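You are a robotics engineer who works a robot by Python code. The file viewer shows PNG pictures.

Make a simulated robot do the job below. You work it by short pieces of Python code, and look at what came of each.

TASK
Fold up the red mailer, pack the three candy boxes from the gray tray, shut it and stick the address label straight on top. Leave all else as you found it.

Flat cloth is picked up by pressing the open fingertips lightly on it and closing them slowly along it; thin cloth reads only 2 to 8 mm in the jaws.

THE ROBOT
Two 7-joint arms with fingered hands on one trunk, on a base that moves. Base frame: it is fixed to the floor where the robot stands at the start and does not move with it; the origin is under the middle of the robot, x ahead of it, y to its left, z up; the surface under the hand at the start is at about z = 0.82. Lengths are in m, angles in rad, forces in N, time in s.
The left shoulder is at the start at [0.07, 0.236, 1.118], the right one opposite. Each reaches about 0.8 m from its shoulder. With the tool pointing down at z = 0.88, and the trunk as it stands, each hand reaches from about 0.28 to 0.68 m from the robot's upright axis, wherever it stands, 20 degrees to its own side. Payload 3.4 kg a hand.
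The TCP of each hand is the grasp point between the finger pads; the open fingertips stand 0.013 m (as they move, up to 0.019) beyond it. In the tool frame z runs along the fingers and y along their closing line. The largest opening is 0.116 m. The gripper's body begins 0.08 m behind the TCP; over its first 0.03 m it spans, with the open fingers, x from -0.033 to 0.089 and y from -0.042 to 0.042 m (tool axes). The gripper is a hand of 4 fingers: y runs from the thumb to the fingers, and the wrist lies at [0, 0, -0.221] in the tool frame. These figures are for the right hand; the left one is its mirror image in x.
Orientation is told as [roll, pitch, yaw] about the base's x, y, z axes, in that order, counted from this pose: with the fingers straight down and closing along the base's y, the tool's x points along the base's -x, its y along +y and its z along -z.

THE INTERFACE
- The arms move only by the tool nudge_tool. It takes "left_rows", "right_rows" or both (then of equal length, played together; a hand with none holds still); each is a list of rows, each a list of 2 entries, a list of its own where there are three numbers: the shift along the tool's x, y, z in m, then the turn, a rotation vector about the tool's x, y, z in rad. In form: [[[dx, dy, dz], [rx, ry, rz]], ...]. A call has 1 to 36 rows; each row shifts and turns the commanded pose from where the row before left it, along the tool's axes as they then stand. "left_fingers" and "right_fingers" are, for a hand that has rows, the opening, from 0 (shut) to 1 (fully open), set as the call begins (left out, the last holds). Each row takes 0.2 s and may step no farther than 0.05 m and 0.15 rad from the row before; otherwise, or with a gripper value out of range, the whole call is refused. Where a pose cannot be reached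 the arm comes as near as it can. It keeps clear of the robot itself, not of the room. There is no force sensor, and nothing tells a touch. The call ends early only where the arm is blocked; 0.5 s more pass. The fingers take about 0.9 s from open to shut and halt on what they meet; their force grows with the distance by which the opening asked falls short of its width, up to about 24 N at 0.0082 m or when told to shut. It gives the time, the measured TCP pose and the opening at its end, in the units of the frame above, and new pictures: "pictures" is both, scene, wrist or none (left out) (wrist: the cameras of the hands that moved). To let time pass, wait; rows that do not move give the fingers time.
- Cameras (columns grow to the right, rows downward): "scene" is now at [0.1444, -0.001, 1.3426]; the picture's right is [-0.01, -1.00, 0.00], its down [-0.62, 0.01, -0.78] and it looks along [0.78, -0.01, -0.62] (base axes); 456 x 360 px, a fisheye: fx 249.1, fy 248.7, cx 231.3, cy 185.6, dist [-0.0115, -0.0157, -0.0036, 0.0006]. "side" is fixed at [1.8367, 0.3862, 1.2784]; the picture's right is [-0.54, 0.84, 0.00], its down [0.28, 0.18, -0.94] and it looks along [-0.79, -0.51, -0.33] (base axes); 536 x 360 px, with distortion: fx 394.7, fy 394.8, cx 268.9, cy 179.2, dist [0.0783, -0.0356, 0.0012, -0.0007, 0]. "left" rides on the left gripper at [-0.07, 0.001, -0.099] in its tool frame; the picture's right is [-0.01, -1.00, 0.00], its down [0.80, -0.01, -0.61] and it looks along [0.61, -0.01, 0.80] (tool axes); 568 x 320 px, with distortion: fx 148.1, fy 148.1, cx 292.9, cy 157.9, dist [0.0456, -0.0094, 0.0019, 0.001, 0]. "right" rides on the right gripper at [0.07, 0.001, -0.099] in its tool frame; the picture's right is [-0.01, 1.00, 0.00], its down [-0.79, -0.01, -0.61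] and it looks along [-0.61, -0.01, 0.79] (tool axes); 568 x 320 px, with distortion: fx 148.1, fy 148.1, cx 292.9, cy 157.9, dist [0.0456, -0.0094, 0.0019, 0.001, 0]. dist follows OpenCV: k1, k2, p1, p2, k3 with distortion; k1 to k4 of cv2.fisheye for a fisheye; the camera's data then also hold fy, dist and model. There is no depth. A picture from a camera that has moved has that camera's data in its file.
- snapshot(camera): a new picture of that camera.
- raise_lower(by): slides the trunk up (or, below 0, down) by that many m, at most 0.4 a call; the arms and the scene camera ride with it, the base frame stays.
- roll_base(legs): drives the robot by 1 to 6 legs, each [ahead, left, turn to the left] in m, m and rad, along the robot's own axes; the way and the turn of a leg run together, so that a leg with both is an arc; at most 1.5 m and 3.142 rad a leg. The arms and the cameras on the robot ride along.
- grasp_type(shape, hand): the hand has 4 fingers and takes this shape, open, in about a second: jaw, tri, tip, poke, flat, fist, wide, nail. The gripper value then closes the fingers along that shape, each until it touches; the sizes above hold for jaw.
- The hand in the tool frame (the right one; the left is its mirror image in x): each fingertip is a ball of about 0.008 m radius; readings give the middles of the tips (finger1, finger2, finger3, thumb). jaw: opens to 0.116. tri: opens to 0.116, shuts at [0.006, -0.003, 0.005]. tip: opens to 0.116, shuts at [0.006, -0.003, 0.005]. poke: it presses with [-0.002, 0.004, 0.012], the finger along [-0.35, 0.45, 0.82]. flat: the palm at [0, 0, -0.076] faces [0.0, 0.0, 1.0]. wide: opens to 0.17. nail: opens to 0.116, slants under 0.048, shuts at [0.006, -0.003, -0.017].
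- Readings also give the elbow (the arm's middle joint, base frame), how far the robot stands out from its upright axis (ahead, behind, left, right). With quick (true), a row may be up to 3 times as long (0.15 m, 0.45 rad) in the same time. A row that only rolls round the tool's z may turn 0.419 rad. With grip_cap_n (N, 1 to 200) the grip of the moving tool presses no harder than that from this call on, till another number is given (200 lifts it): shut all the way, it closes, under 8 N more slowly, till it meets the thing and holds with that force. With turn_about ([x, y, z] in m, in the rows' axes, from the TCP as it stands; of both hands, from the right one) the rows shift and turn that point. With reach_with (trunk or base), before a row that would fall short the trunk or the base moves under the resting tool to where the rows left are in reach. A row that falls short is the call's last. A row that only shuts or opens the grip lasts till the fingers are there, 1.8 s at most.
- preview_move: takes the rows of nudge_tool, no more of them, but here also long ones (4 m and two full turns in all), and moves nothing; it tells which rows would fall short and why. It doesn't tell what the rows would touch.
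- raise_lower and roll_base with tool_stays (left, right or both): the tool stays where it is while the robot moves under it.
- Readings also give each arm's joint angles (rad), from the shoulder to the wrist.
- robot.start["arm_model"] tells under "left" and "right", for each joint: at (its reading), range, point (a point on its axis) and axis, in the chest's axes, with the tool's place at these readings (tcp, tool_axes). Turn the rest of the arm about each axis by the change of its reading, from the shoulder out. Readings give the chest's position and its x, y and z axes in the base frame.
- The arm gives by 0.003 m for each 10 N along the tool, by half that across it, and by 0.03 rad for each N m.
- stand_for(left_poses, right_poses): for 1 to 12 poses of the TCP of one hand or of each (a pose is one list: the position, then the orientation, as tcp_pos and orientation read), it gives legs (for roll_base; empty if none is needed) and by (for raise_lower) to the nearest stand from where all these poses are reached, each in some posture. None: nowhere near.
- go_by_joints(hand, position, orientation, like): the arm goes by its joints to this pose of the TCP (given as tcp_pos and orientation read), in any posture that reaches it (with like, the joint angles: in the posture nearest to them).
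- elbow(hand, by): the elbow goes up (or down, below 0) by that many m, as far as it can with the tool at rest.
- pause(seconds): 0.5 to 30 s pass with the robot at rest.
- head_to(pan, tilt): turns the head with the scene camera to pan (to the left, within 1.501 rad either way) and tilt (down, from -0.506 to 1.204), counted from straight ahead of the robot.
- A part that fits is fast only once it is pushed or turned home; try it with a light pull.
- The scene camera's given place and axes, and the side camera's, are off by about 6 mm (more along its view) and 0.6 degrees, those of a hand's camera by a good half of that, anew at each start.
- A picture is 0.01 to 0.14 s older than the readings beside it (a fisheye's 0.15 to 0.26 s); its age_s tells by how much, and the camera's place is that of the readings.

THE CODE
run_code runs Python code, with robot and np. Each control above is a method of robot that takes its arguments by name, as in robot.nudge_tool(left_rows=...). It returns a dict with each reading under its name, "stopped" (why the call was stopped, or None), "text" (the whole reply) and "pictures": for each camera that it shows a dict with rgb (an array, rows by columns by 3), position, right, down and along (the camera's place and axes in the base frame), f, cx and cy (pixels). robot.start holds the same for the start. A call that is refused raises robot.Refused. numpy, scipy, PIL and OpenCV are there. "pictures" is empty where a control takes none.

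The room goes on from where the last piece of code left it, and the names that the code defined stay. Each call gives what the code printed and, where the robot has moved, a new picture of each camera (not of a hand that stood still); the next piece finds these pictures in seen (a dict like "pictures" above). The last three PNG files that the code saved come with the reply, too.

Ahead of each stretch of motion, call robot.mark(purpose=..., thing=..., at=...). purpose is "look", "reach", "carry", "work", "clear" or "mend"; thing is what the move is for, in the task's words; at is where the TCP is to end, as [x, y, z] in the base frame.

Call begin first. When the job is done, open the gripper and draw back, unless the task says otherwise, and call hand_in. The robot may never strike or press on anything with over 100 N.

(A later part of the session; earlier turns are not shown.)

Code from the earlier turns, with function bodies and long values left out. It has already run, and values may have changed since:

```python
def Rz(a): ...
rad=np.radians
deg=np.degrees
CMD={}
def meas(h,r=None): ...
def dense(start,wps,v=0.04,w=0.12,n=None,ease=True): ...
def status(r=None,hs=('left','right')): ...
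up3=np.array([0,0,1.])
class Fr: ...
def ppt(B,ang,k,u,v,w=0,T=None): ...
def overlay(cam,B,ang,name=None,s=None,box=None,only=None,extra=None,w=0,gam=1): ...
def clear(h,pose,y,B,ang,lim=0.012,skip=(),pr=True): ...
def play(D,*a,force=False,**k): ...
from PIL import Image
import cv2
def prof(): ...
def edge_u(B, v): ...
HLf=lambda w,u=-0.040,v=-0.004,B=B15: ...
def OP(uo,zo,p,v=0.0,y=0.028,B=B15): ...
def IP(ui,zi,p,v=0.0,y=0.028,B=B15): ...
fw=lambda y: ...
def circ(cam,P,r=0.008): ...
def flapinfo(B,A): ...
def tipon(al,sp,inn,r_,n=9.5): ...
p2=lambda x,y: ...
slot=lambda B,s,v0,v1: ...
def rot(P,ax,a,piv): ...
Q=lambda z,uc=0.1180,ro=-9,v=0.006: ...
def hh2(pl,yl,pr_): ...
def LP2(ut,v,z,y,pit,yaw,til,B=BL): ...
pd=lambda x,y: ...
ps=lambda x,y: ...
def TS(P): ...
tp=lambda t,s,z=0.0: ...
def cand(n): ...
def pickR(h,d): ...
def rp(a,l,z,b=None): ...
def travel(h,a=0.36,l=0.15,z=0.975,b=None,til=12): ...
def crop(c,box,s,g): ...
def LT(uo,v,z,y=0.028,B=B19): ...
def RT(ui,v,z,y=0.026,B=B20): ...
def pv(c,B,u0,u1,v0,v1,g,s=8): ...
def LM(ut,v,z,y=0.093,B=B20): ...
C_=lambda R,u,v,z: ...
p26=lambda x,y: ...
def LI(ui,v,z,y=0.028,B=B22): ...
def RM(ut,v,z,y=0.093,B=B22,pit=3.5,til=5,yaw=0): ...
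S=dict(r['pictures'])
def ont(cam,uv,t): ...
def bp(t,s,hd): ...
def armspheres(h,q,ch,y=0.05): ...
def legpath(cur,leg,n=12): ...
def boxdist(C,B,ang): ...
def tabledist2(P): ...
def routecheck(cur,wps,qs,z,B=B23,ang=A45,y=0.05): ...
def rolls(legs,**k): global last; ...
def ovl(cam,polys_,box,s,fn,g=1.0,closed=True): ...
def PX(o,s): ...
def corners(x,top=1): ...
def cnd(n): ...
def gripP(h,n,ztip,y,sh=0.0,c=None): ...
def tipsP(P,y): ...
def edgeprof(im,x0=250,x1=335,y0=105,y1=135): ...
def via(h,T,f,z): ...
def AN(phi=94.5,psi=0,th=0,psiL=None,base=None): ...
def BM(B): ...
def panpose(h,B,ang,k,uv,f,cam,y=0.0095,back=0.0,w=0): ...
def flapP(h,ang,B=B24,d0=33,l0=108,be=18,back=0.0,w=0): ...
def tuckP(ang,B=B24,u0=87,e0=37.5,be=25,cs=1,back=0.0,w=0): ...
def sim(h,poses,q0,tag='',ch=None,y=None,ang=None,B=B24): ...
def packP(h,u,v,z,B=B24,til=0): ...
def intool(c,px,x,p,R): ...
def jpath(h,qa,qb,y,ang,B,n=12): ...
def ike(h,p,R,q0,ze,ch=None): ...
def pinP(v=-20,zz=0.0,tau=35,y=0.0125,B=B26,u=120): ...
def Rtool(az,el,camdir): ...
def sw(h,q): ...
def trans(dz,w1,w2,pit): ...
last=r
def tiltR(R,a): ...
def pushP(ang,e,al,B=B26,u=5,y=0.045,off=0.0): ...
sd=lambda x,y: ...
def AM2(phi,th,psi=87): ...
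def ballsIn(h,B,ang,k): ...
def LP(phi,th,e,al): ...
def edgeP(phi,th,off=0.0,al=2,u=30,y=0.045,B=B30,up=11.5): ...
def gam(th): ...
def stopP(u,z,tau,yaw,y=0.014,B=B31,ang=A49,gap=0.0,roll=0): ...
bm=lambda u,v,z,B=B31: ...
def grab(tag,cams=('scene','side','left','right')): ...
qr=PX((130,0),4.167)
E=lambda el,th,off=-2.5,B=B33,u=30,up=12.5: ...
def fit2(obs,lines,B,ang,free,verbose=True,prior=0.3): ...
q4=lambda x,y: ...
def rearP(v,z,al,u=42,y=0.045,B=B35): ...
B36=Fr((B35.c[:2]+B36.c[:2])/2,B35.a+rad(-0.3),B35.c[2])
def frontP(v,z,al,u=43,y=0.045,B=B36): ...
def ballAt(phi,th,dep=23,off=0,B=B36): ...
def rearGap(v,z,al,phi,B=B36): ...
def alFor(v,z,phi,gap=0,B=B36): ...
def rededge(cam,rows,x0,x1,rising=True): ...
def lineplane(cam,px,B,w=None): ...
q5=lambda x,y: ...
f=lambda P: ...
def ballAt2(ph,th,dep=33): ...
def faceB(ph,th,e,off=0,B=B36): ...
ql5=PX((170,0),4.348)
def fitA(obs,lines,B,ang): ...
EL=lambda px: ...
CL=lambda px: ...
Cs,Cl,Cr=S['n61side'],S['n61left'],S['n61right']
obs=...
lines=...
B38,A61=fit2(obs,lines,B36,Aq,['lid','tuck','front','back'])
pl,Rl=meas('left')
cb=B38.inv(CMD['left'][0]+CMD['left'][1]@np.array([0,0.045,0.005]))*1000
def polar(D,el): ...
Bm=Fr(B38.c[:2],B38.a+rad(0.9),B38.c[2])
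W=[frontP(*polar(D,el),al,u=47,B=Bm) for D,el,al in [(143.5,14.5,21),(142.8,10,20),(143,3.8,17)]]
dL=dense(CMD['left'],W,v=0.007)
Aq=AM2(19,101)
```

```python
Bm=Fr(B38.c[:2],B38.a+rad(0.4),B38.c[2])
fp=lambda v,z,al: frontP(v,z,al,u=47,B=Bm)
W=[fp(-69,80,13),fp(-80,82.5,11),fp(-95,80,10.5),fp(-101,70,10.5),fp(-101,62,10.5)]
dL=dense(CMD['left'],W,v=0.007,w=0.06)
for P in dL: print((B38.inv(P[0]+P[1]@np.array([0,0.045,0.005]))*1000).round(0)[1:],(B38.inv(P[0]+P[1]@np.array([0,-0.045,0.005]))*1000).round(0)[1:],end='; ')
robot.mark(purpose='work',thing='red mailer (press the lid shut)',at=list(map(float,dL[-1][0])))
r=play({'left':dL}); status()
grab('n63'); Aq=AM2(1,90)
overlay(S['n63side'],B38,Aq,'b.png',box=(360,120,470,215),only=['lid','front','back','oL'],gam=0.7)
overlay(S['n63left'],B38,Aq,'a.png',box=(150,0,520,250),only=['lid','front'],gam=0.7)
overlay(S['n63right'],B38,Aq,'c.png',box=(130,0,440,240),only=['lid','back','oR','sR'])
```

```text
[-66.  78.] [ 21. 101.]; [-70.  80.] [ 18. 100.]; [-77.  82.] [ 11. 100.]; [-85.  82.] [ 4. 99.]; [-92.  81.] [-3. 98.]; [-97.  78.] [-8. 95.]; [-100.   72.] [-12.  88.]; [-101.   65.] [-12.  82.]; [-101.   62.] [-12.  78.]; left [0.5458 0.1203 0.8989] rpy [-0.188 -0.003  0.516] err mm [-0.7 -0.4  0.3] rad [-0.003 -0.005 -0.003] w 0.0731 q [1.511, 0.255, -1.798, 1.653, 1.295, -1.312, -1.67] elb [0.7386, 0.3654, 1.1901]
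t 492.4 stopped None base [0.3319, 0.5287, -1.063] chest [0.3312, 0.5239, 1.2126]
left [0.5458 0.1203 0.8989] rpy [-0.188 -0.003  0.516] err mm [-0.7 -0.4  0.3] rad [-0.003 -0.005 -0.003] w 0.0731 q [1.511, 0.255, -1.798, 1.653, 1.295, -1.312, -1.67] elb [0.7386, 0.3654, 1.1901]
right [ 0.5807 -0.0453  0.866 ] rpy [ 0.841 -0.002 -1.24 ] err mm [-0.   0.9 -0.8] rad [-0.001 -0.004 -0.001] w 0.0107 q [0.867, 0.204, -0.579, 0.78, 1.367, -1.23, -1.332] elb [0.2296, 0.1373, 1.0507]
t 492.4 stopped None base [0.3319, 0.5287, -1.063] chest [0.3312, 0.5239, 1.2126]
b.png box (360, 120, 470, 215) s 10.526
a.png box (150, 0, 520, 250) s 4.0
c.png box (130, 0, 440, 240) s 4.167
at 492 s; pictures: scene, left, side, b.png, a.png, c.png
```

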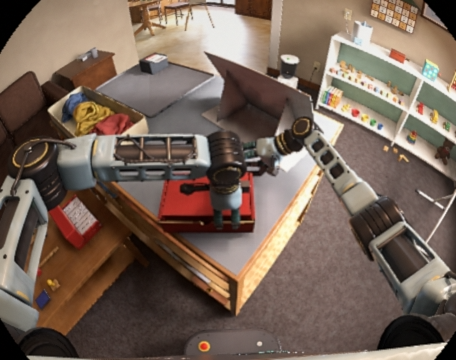

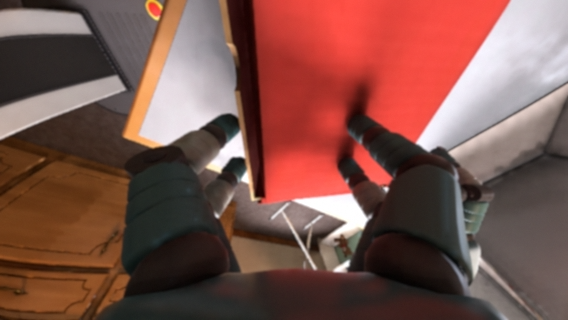

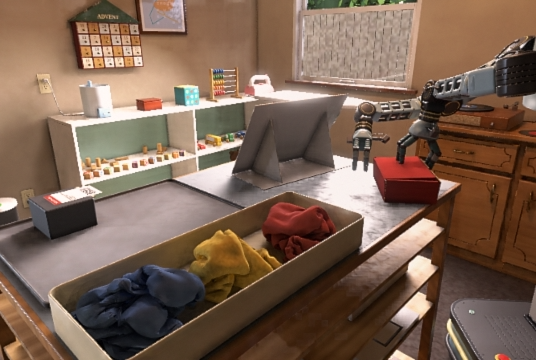

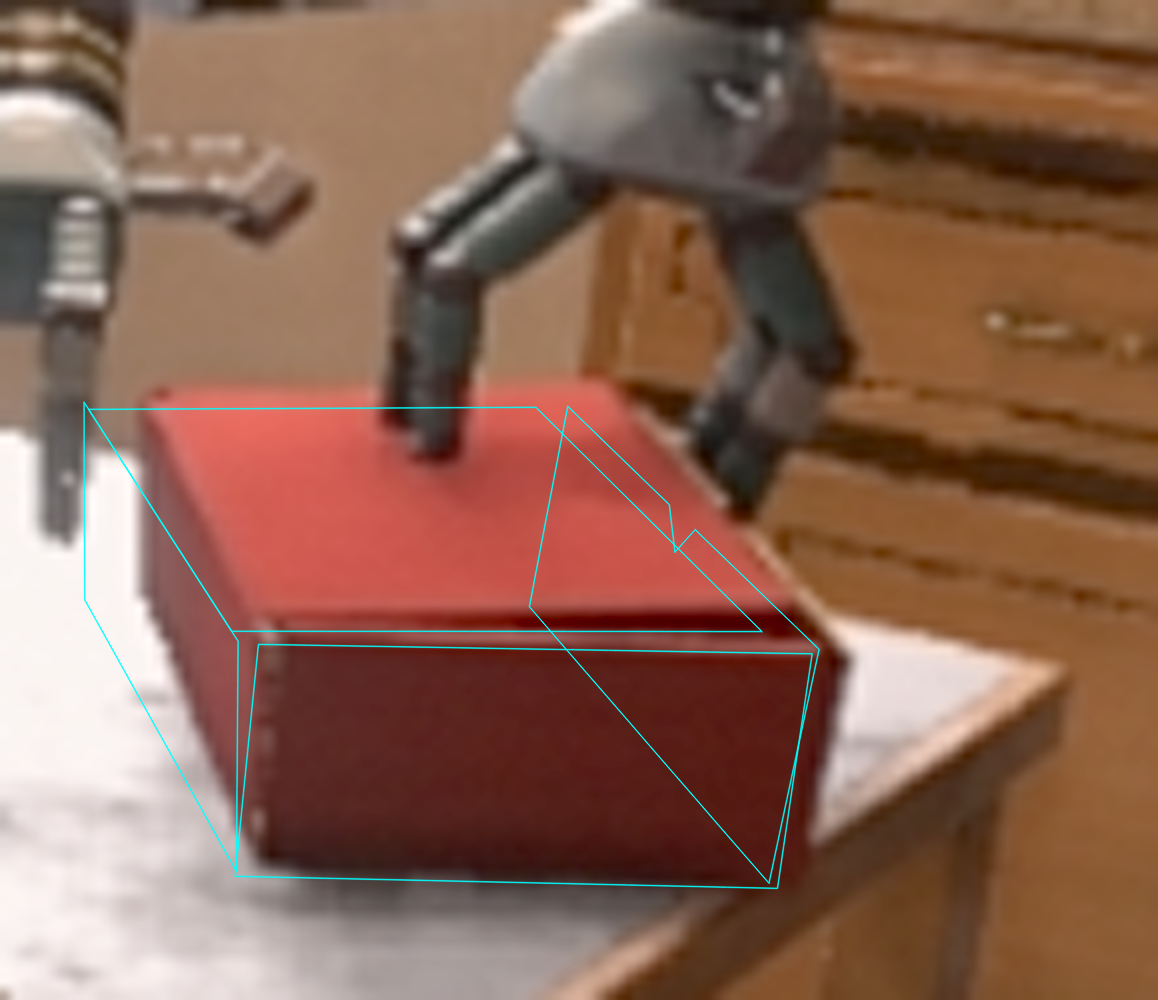

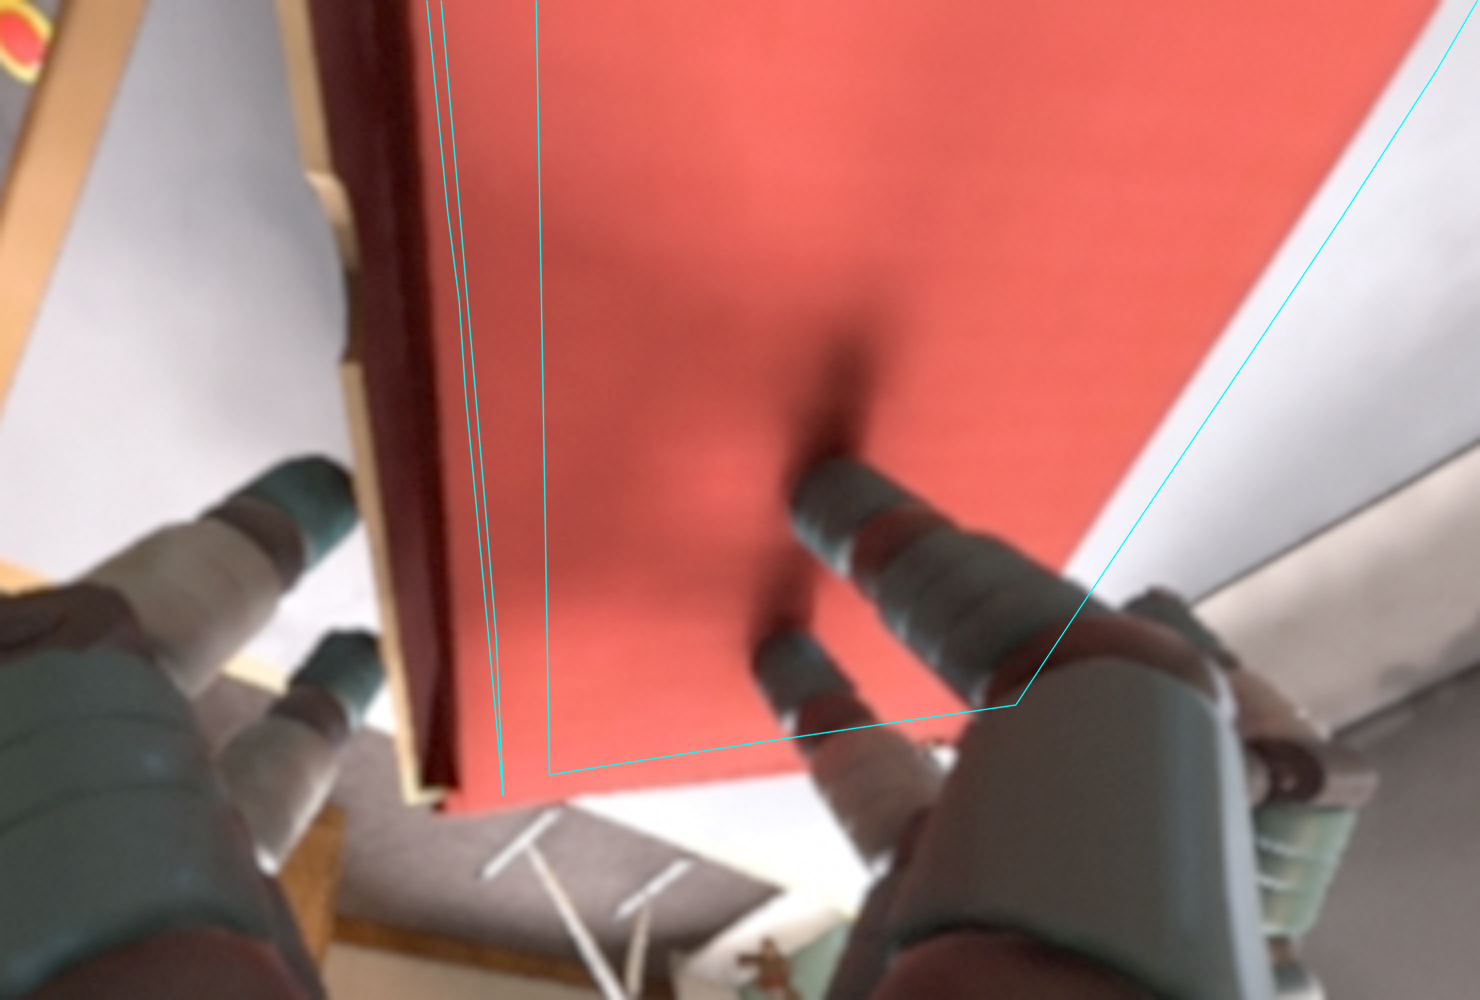

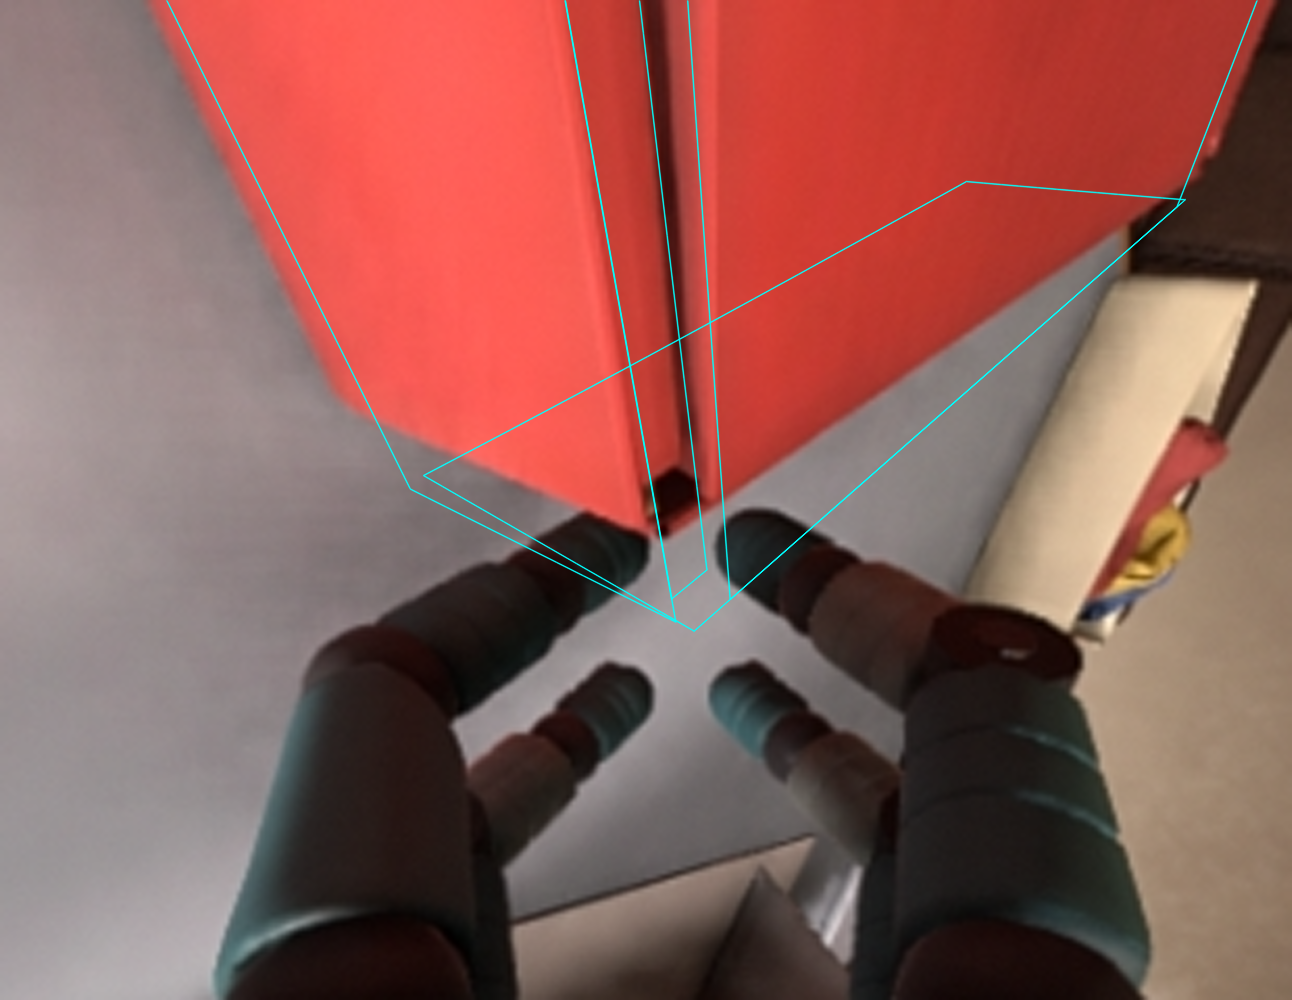

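```python
Cs,Cl,Cr=S['n63side'],S['n63left'],S['n63right']
qs6=PX((360,120),10.526); q6=lambda x,y:qs6(x+4,y+5); ql6=PX((150,0),4.0)
obs=[(Cs,'oL',(-119.1,72.5,-1.5),q6(262,860)),(Cs,'oL',(-119.1,-72.5,-1.5),q6(805,878)),(Cs,'front',(-115.6,-140,-1.5),q6(850,655)),(Cs,'lid',(-107.4,279.8,-1.5),q6(800,603)),(Cs,'lid',(107.4,279.8,-1.5),q6(603,378)),
(Cs,'back',(115.6,71.4,-1.5),q6(142,595)),(Cs,'back',(115.6,139.6,-1.5),q6(142,400)),
(Cl,'front',(-12,-140,0),ql6(316,174)),(Cl,'front',(12,-140,0),ql6(351,364)),(Cl,'front',(115.6,-140,0),ql6(413,802)),
(Cr,'oR',(119.1,72.5,-1.5),qr(338,398)),(Cr,'back',(115.6,139.6,-1.5),qr(662,540))]
lines=[(Cl,'lid',(-107,281,-1.5),(107,281,-1.5),ql6(412,0)),(Cl,'lid',(-107,281,-1.5),(107,281,-1.5),ql6(460,780)),
(Cl,'front',(-115,-140,0),(115,-140,0),ql6(291,0)),(Cl,'back',(-115,139.6,-1.5),(115,139.6,-1.5),ql6(1441,0)),(Cl,'back',(-115,139.6,-1.5),(115,139.6,-1.5),ql6(1066,567)),(Cr,'back',(-115,139.6,-1.5),(115,139.6,-1.5),qr(1120,232))]
for dz in (0,0.002):
    Bz=Fr(B38.c[:2],B38.a,B38.c[2]+dz); B39,A62=fit2(obs,lines,Bz,AM2(2,90),['lid','front','back'])
pl,Rl=meas('left'); print((B39.inv(np.array([pl+Rl@np.array(t) for t in last['left_fingertips']]))*1000).round(1).tolist())
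print('wall',(B39.inv(ppt(B39,A62,'front',43,-140,0))*1000).round(1),'crease',(B39.inv(ppt(B39,A62,'lid',43,279.8,0))*1000).round(1))
print('corners TS',[TS(B39.p(a,b,0)).round(3)[:2].tolist() for a in (-.119,.119) for b in (-.072,.072)])
overlay(Cs,B39,A62,'b.png',box=(360,135,460,215),only=['lid','front','back','oL'],gam=0.5,w=-1.5)
overlay(Cl,B39,A62,'a.png',box=(220,130,340,230),only=['lid','front','sR'],gam=0.7)
overlay(S['n63scene'],B39,A62,'c.png',box=(150,160,270,245),only=[],gam=0.7)
```

```text
c [0.6101 0.1049 0.8235] a -153.55 {'lid': 90.9, 'front': 83.2, 'back': 86.3} phi 2.8 res [[-0.9, 0.8], [-0.2, 1.2], [1.6, -0.3], [-0.4, 0.7], [-0.5, 0.9], [-1.1, -0.3], [-0.7, -0.5], [0.4, -1.5], [-0.1, 1.7], [0.6, -1.4], [-0.8, 0.6], [-1.0, -1.1]] [ 2.   2.7 -0.2 -3.6 -2.2 -1.6] shift [ -0.3 -12.4   0. ] -2.9
c [0.6097 0.105  0.8255] a -153.82 {'lid': 90.8, 'front': 83.6, 'back': 86.6} phi 2.6 res [[-1.0, 0.1], [-0.2, 0.6], [1.4, -1.0], [-0.3, 0.2], [-0.1, 0.5], [-0.9, -0.9], [-0.4, -1.1], [0.4, -1.5], [-0.2, 2.5], [0.2, 0.3], [-1.0, 0.3], [0.8, -1.3]] [ 0.8  1.5 -0.1 -0.7 -0.8 -0.6] shift [  0.  -12.6   0. ] -3.2
[[33.8, -86.3, 61.4], [73.0, -86.2, 60.3], [67.1, 4.3, 76.8], [29.0, 2.3, 77.4]]
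wall [ 43.  -79.1  66.7] crease [ 43.  -64.6  72.9]
corners TS [[0.238, -0.015], [0.323, 0.101], [0.046, 0.126], [0.132, 0.242]]
b.png box (360, 135, 460, 215) s 12.5
a.png box (220, 130, 340, 230) s 10.0
c.png box (150, 160, 270, 245) s 11.765
at 492 s; pictures: b.png, a.png, c.png
```

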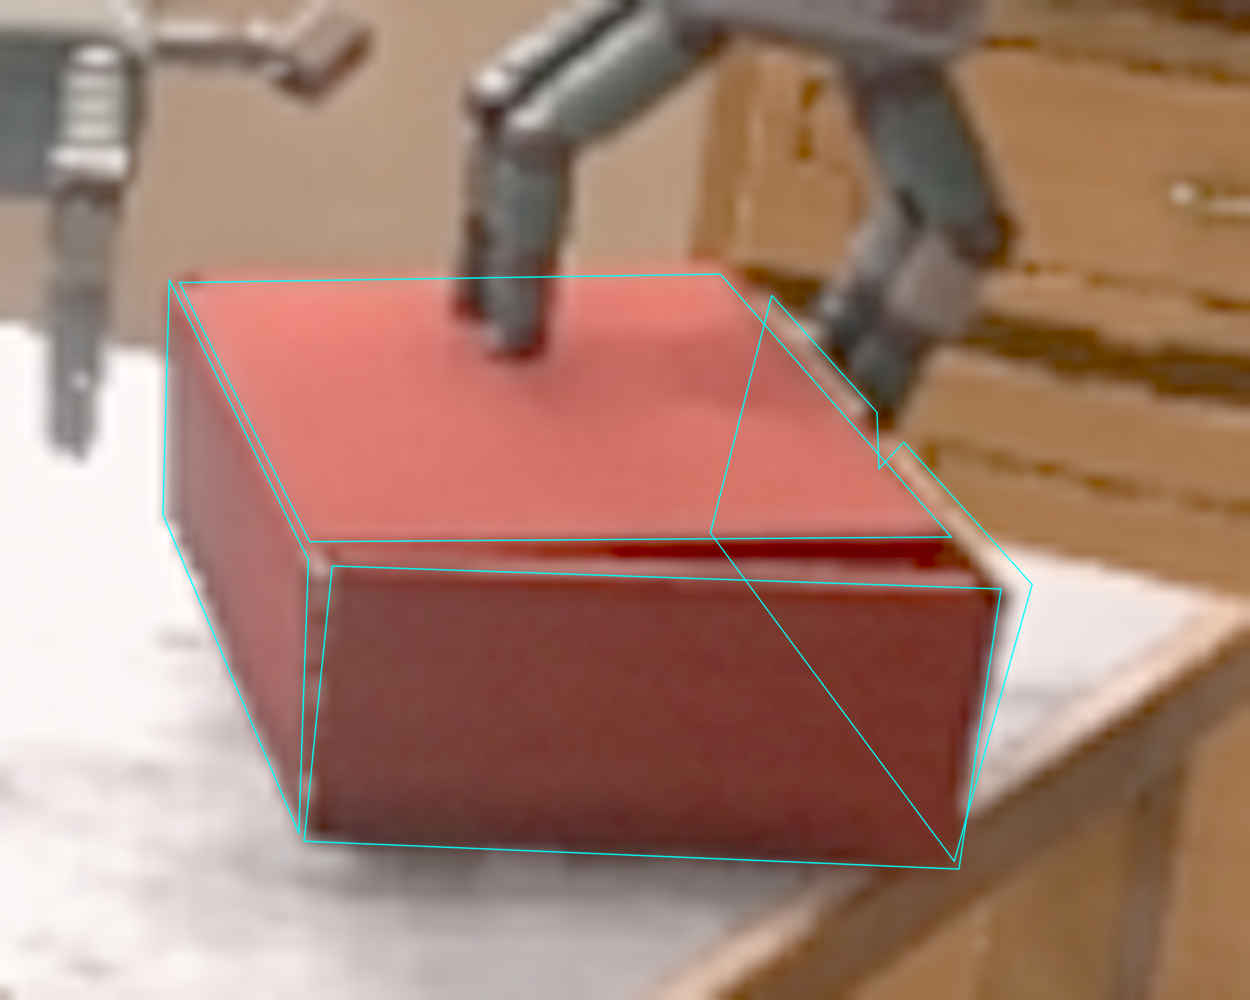

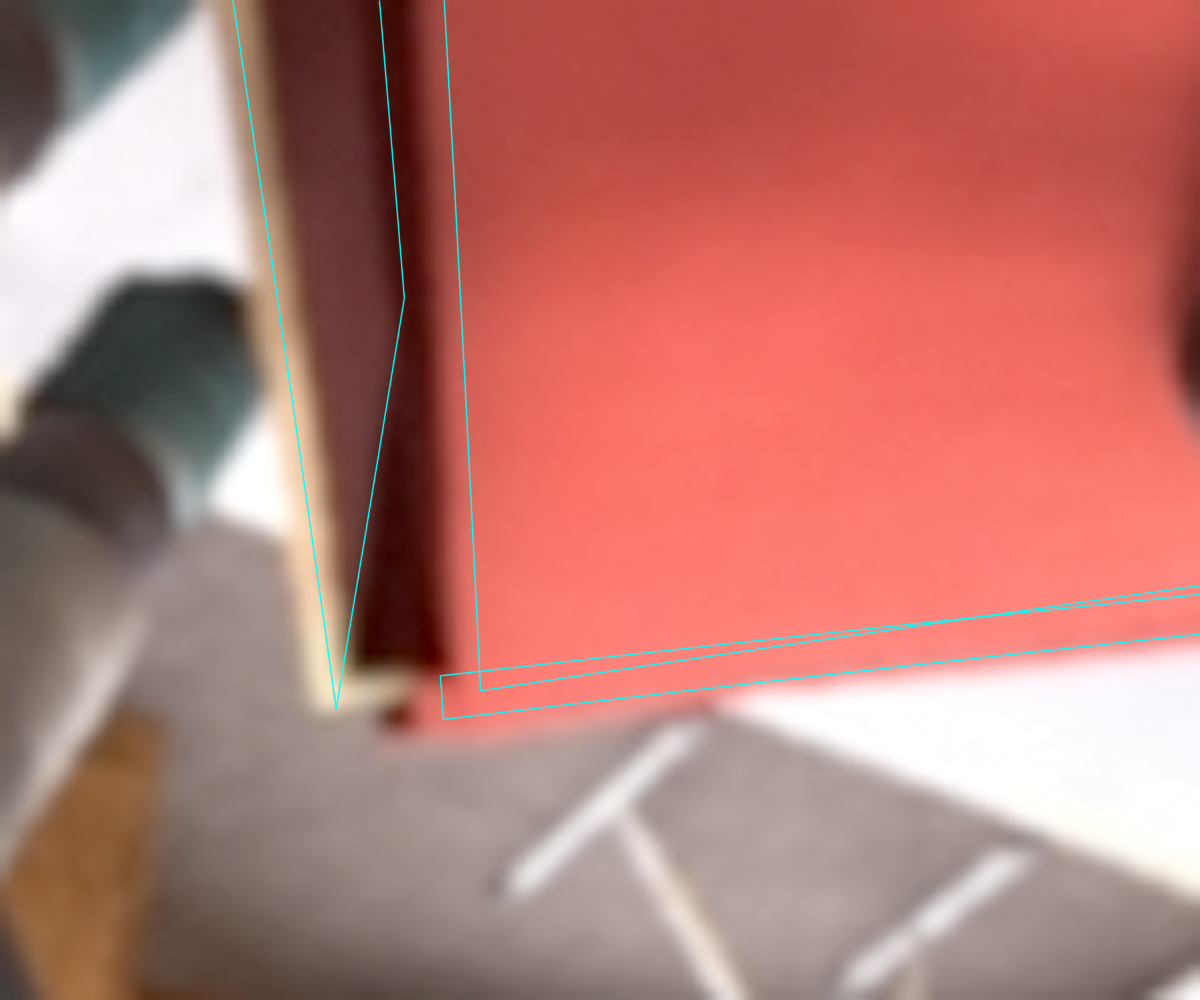

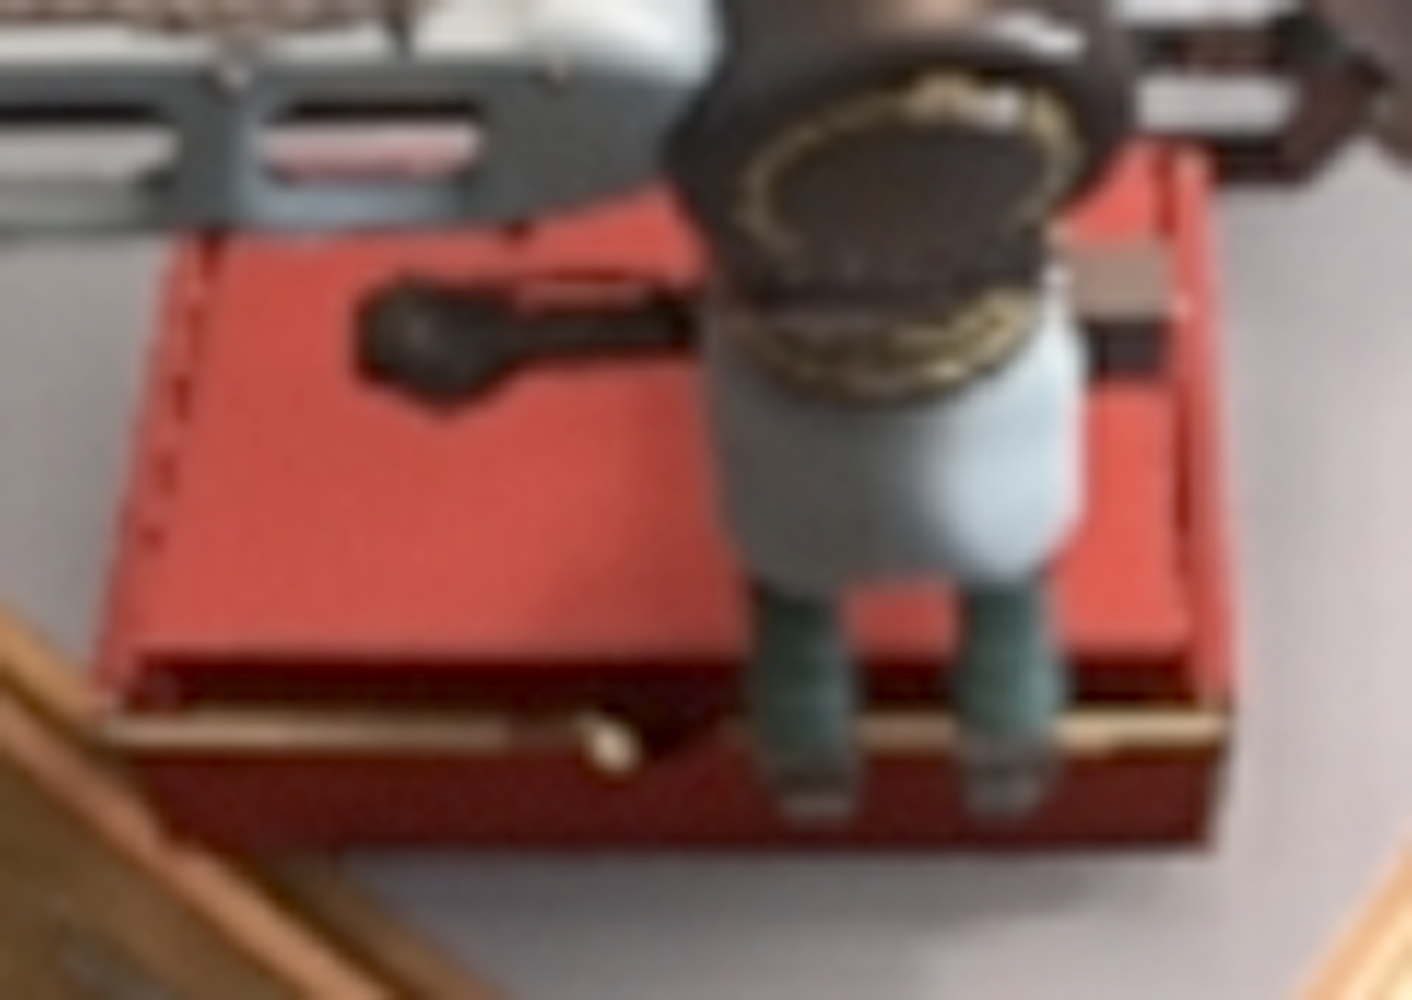

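```python
clear('right',meas('right'),0.014,Fr(B39.c[:2],B39.a,0.8235),A62,lim=0.03)
p0,R0=CMD['left']; R1=Rz(rad(1.5))@R0 if Rz(0).shape==(3,3) else R0
print('hand yaw vs box',deg(np.arctan2(*(R0[:,0]@np.stack([B39.v,B39.u],1)))))
W=[(p0+B39.v*0.014-up3*0.0005,R0),(p0+B39.v*0.024-up3*0.002,R0),(p0+B39.v*0.025-up3*0.0048,R0)]
dL=dense(CMD['left'],W,v=0.0045); print(len(dL))
robot.mark(purpose='work',thing='red mailer (press the lid home)',at=list(map(float,dL[-1][0])))
r=play({'left':dL}); status()
grab('n64'); Bq=Fr(B39.c[:2]+B39.v[:2]*0.017,B39.a,B39.c[2]); Aq=dict(A62); Aq.update(front=89,back=88,lid=92)
overlay(S['n64side'],Bq,Aq,'b.png',box=(355,135,455,215),only=['lid','front','back','oL'],gam=0.6,w=-1.5)
overlay(S['n64left'],Bq,Aq,'a.png',box=(180,0,520,250),only=['lid','front'],gam=0.7)
overlay(S['n64right'],Bq,Aq,'c.png',box=(130,0,440,240),only=['lid','back','oR','sR'])
```

```text
right back: distc- 16, distc+ 18, tipc- 20, tipc+ 21 | lid: distc+ 18, tipc+ 24 | eBR: distc- 16, tipc- 25, proxc- 27 | dR: distc- 29 | oR: distc- 16, proxc- 25, tipc- 28 | iR: distc- 23, tipc- 29 | table: tipc- 25, tipb- 25, distc- 25, distb- 26
hand yaw vs box 3.55916451466999
8
left [0.5555 0.1003 0.8963] rpy [-0.181  0.002  0.514] err mm [-2.   2.   2.5] rad [ 0.001  0.003 -0.005] w 0.0745 q [1.494, 0.225, -1.785, 1.539, 1.314, -1.297, -1.756] elb [0.7306, 0.3557, 1.1814]
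t 494.6 stopped None base [0.3319, 0.5287, -1.063] chest [0.3313, 0.5247, 1.2129]
left [0.5555 0.1003 0.8963] rpy [-0.181  0.002  0.514] err mm [-2.   2.   2.5] rad [ 0.001  0.003 -0.005] w 0.0745 q [1.494, 0.225, -1.785, 1.539, 1.314, -1.297, -1.756] elb [0.7306, 0.3557, 1.1814]
right [ 0.5807 -0.0453  0.8665] rpy [ 0.841 -0.004 -1.238] err mm [-0.   0.9 -0.3] rad [-0.003 -0.004  0.001] w 0.0132 q [0.873, 0.201, -0.579, 0.768, 1.368, -1.229, -1.34] elb [0.2331, 0.1391, 1.0529]
t 494.6 stopped None base [0.3319, 0.5287, -1.063] chest [0.3313, 0.5247, 1.2129]
b.png box (355, 135, 455, 215) s 12.5
a.png box (180, 0, 520, 250) s 4.0
c.png box (130, 0, 440, 240) s 4.167
at 495 s; pictures: scene, left, side, b.png, a.png, c.png
```

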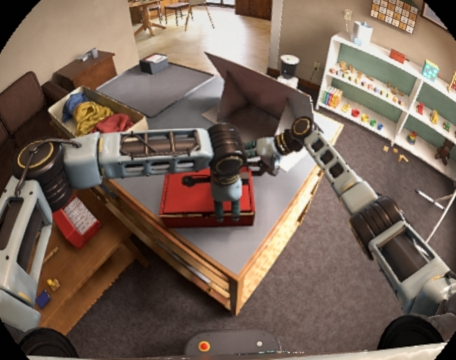

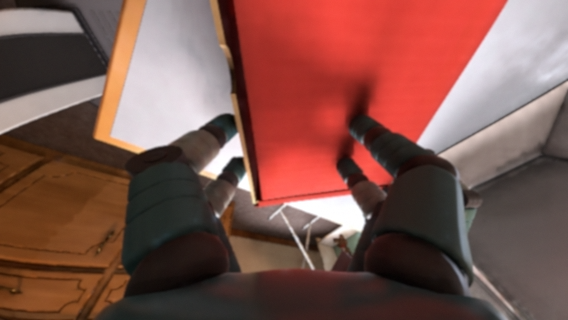

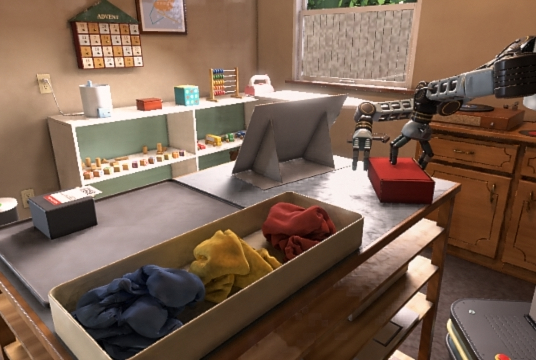

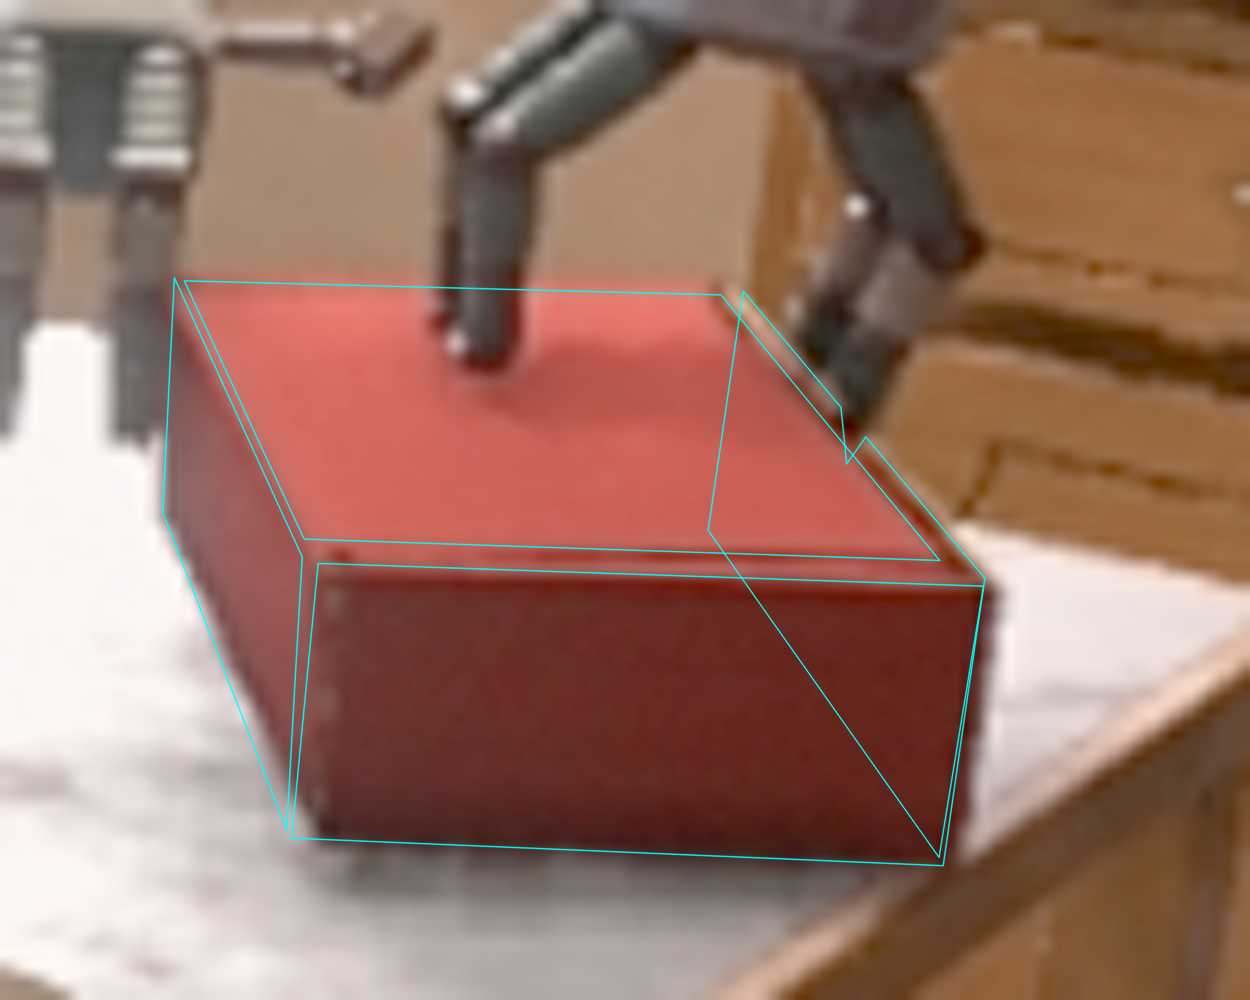

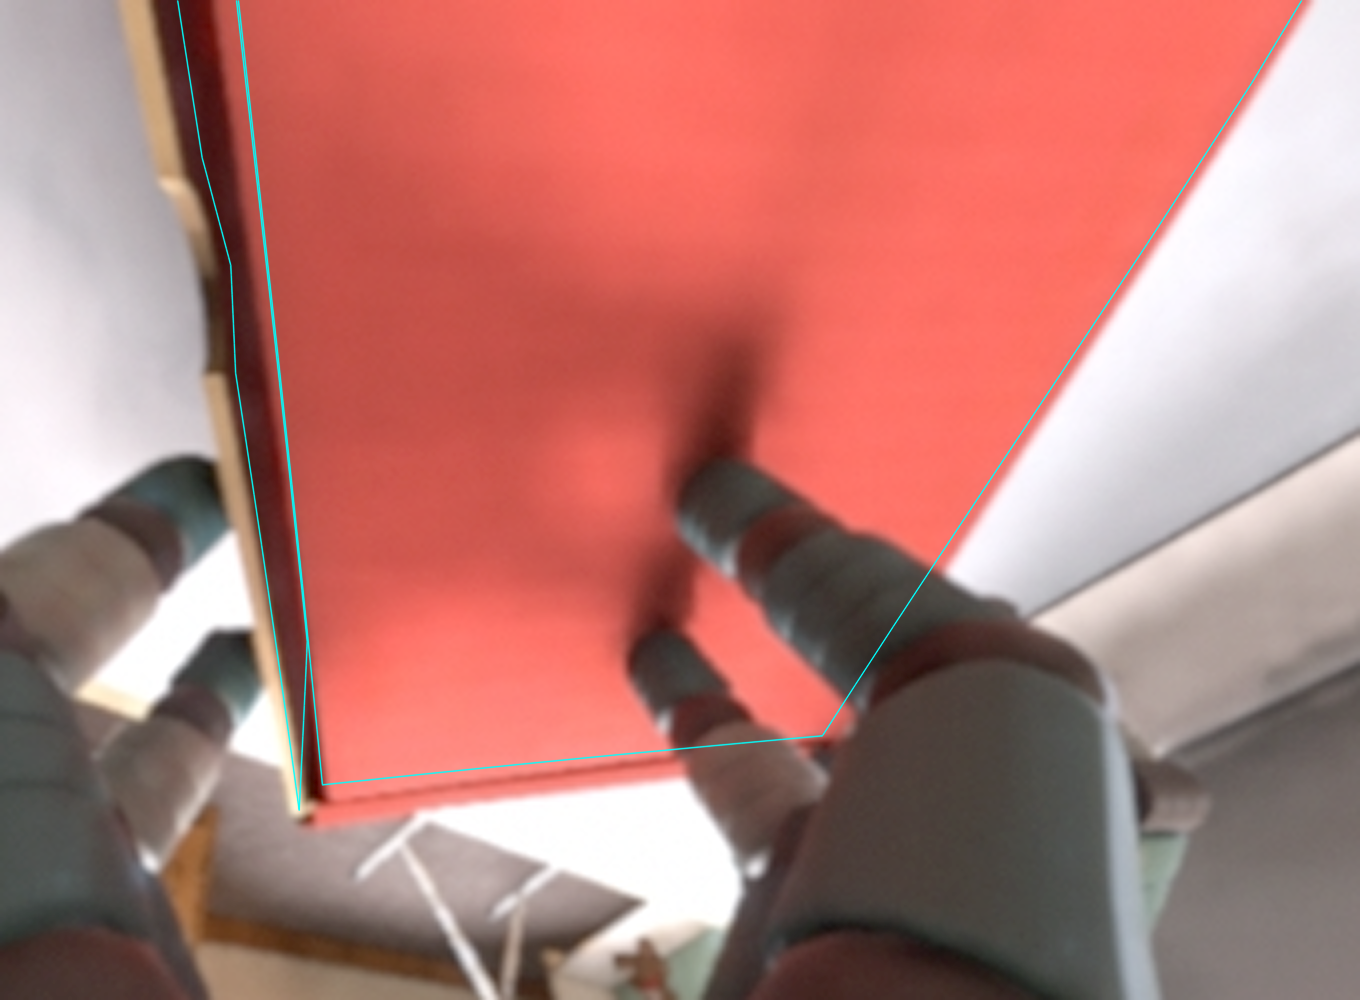

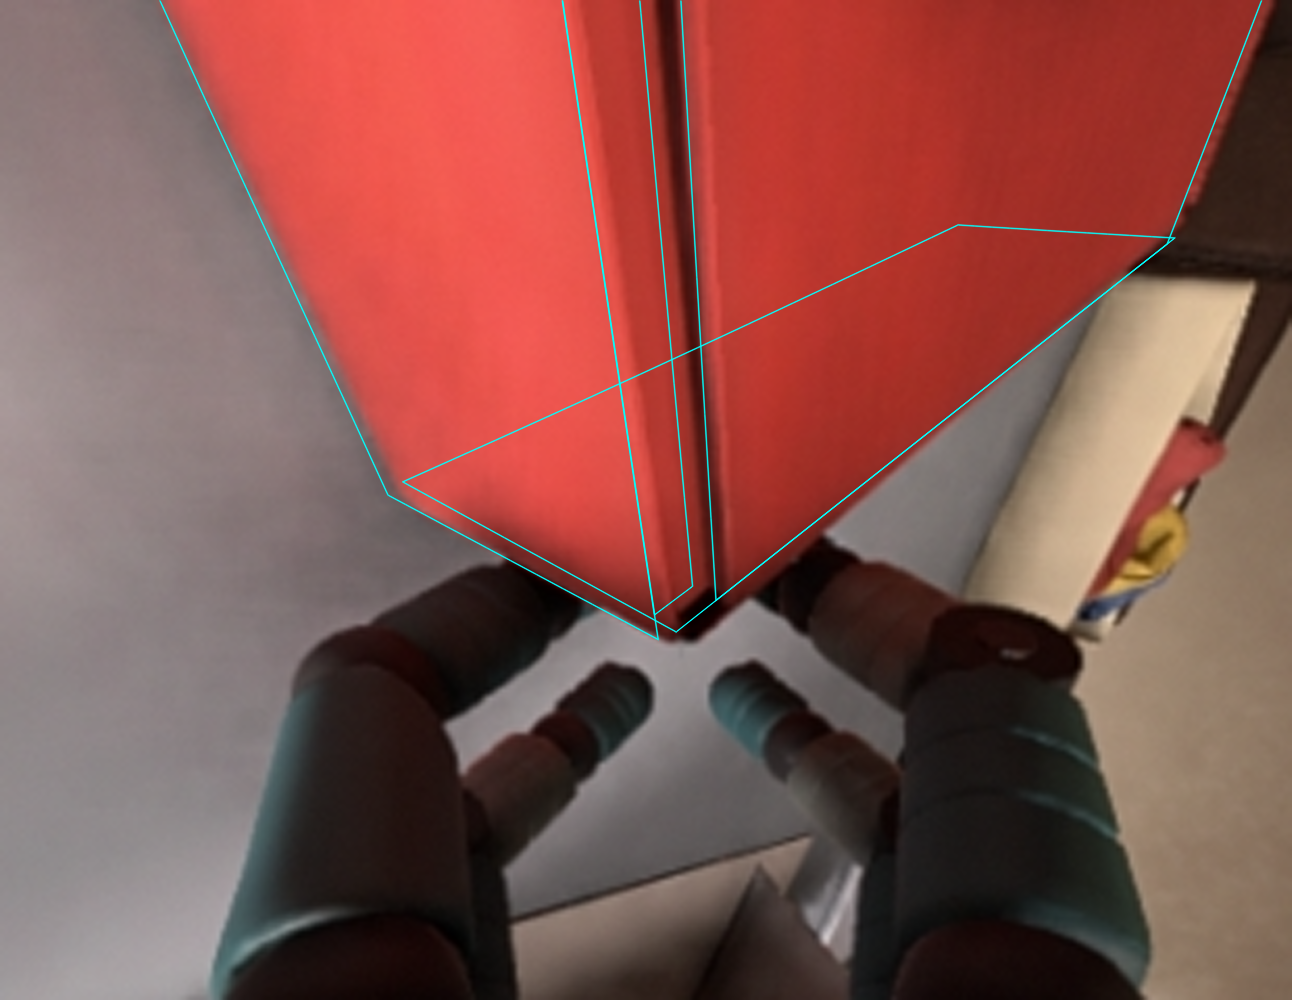

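```python
def tile(keys,fn,s=1.3,ncol=2):
    ims=[cv2.resize(S[k]['rgb'],None,fx=s,fy=s,interpolation=cv2.INTER_CUBIC) for k in keys]
    H=max(i.shape[0] for i in ims); W=max(i.shape[1] for i in ims); out=np.zeros((H*int(np.ceil(len(ims)/ncol)),W*ncol,3),np.uint8)
    for n,i in enumerate(ims): out[(n//ncol)*H:(n//ncol)*H+i.shape[0],(n%ncol)*W:(n%ncol)*W+i.shape[1]]=i
    Image.fromarray(out).save(fn)
tile(['tray1','tray1right','labR','labL','labS','tray3'],'a.png')
tile(['drive1','tray1left','wR','gL','tray2','scene'],'b.png')
```

```text
at 495 s; pictures: a.png, b.png
```

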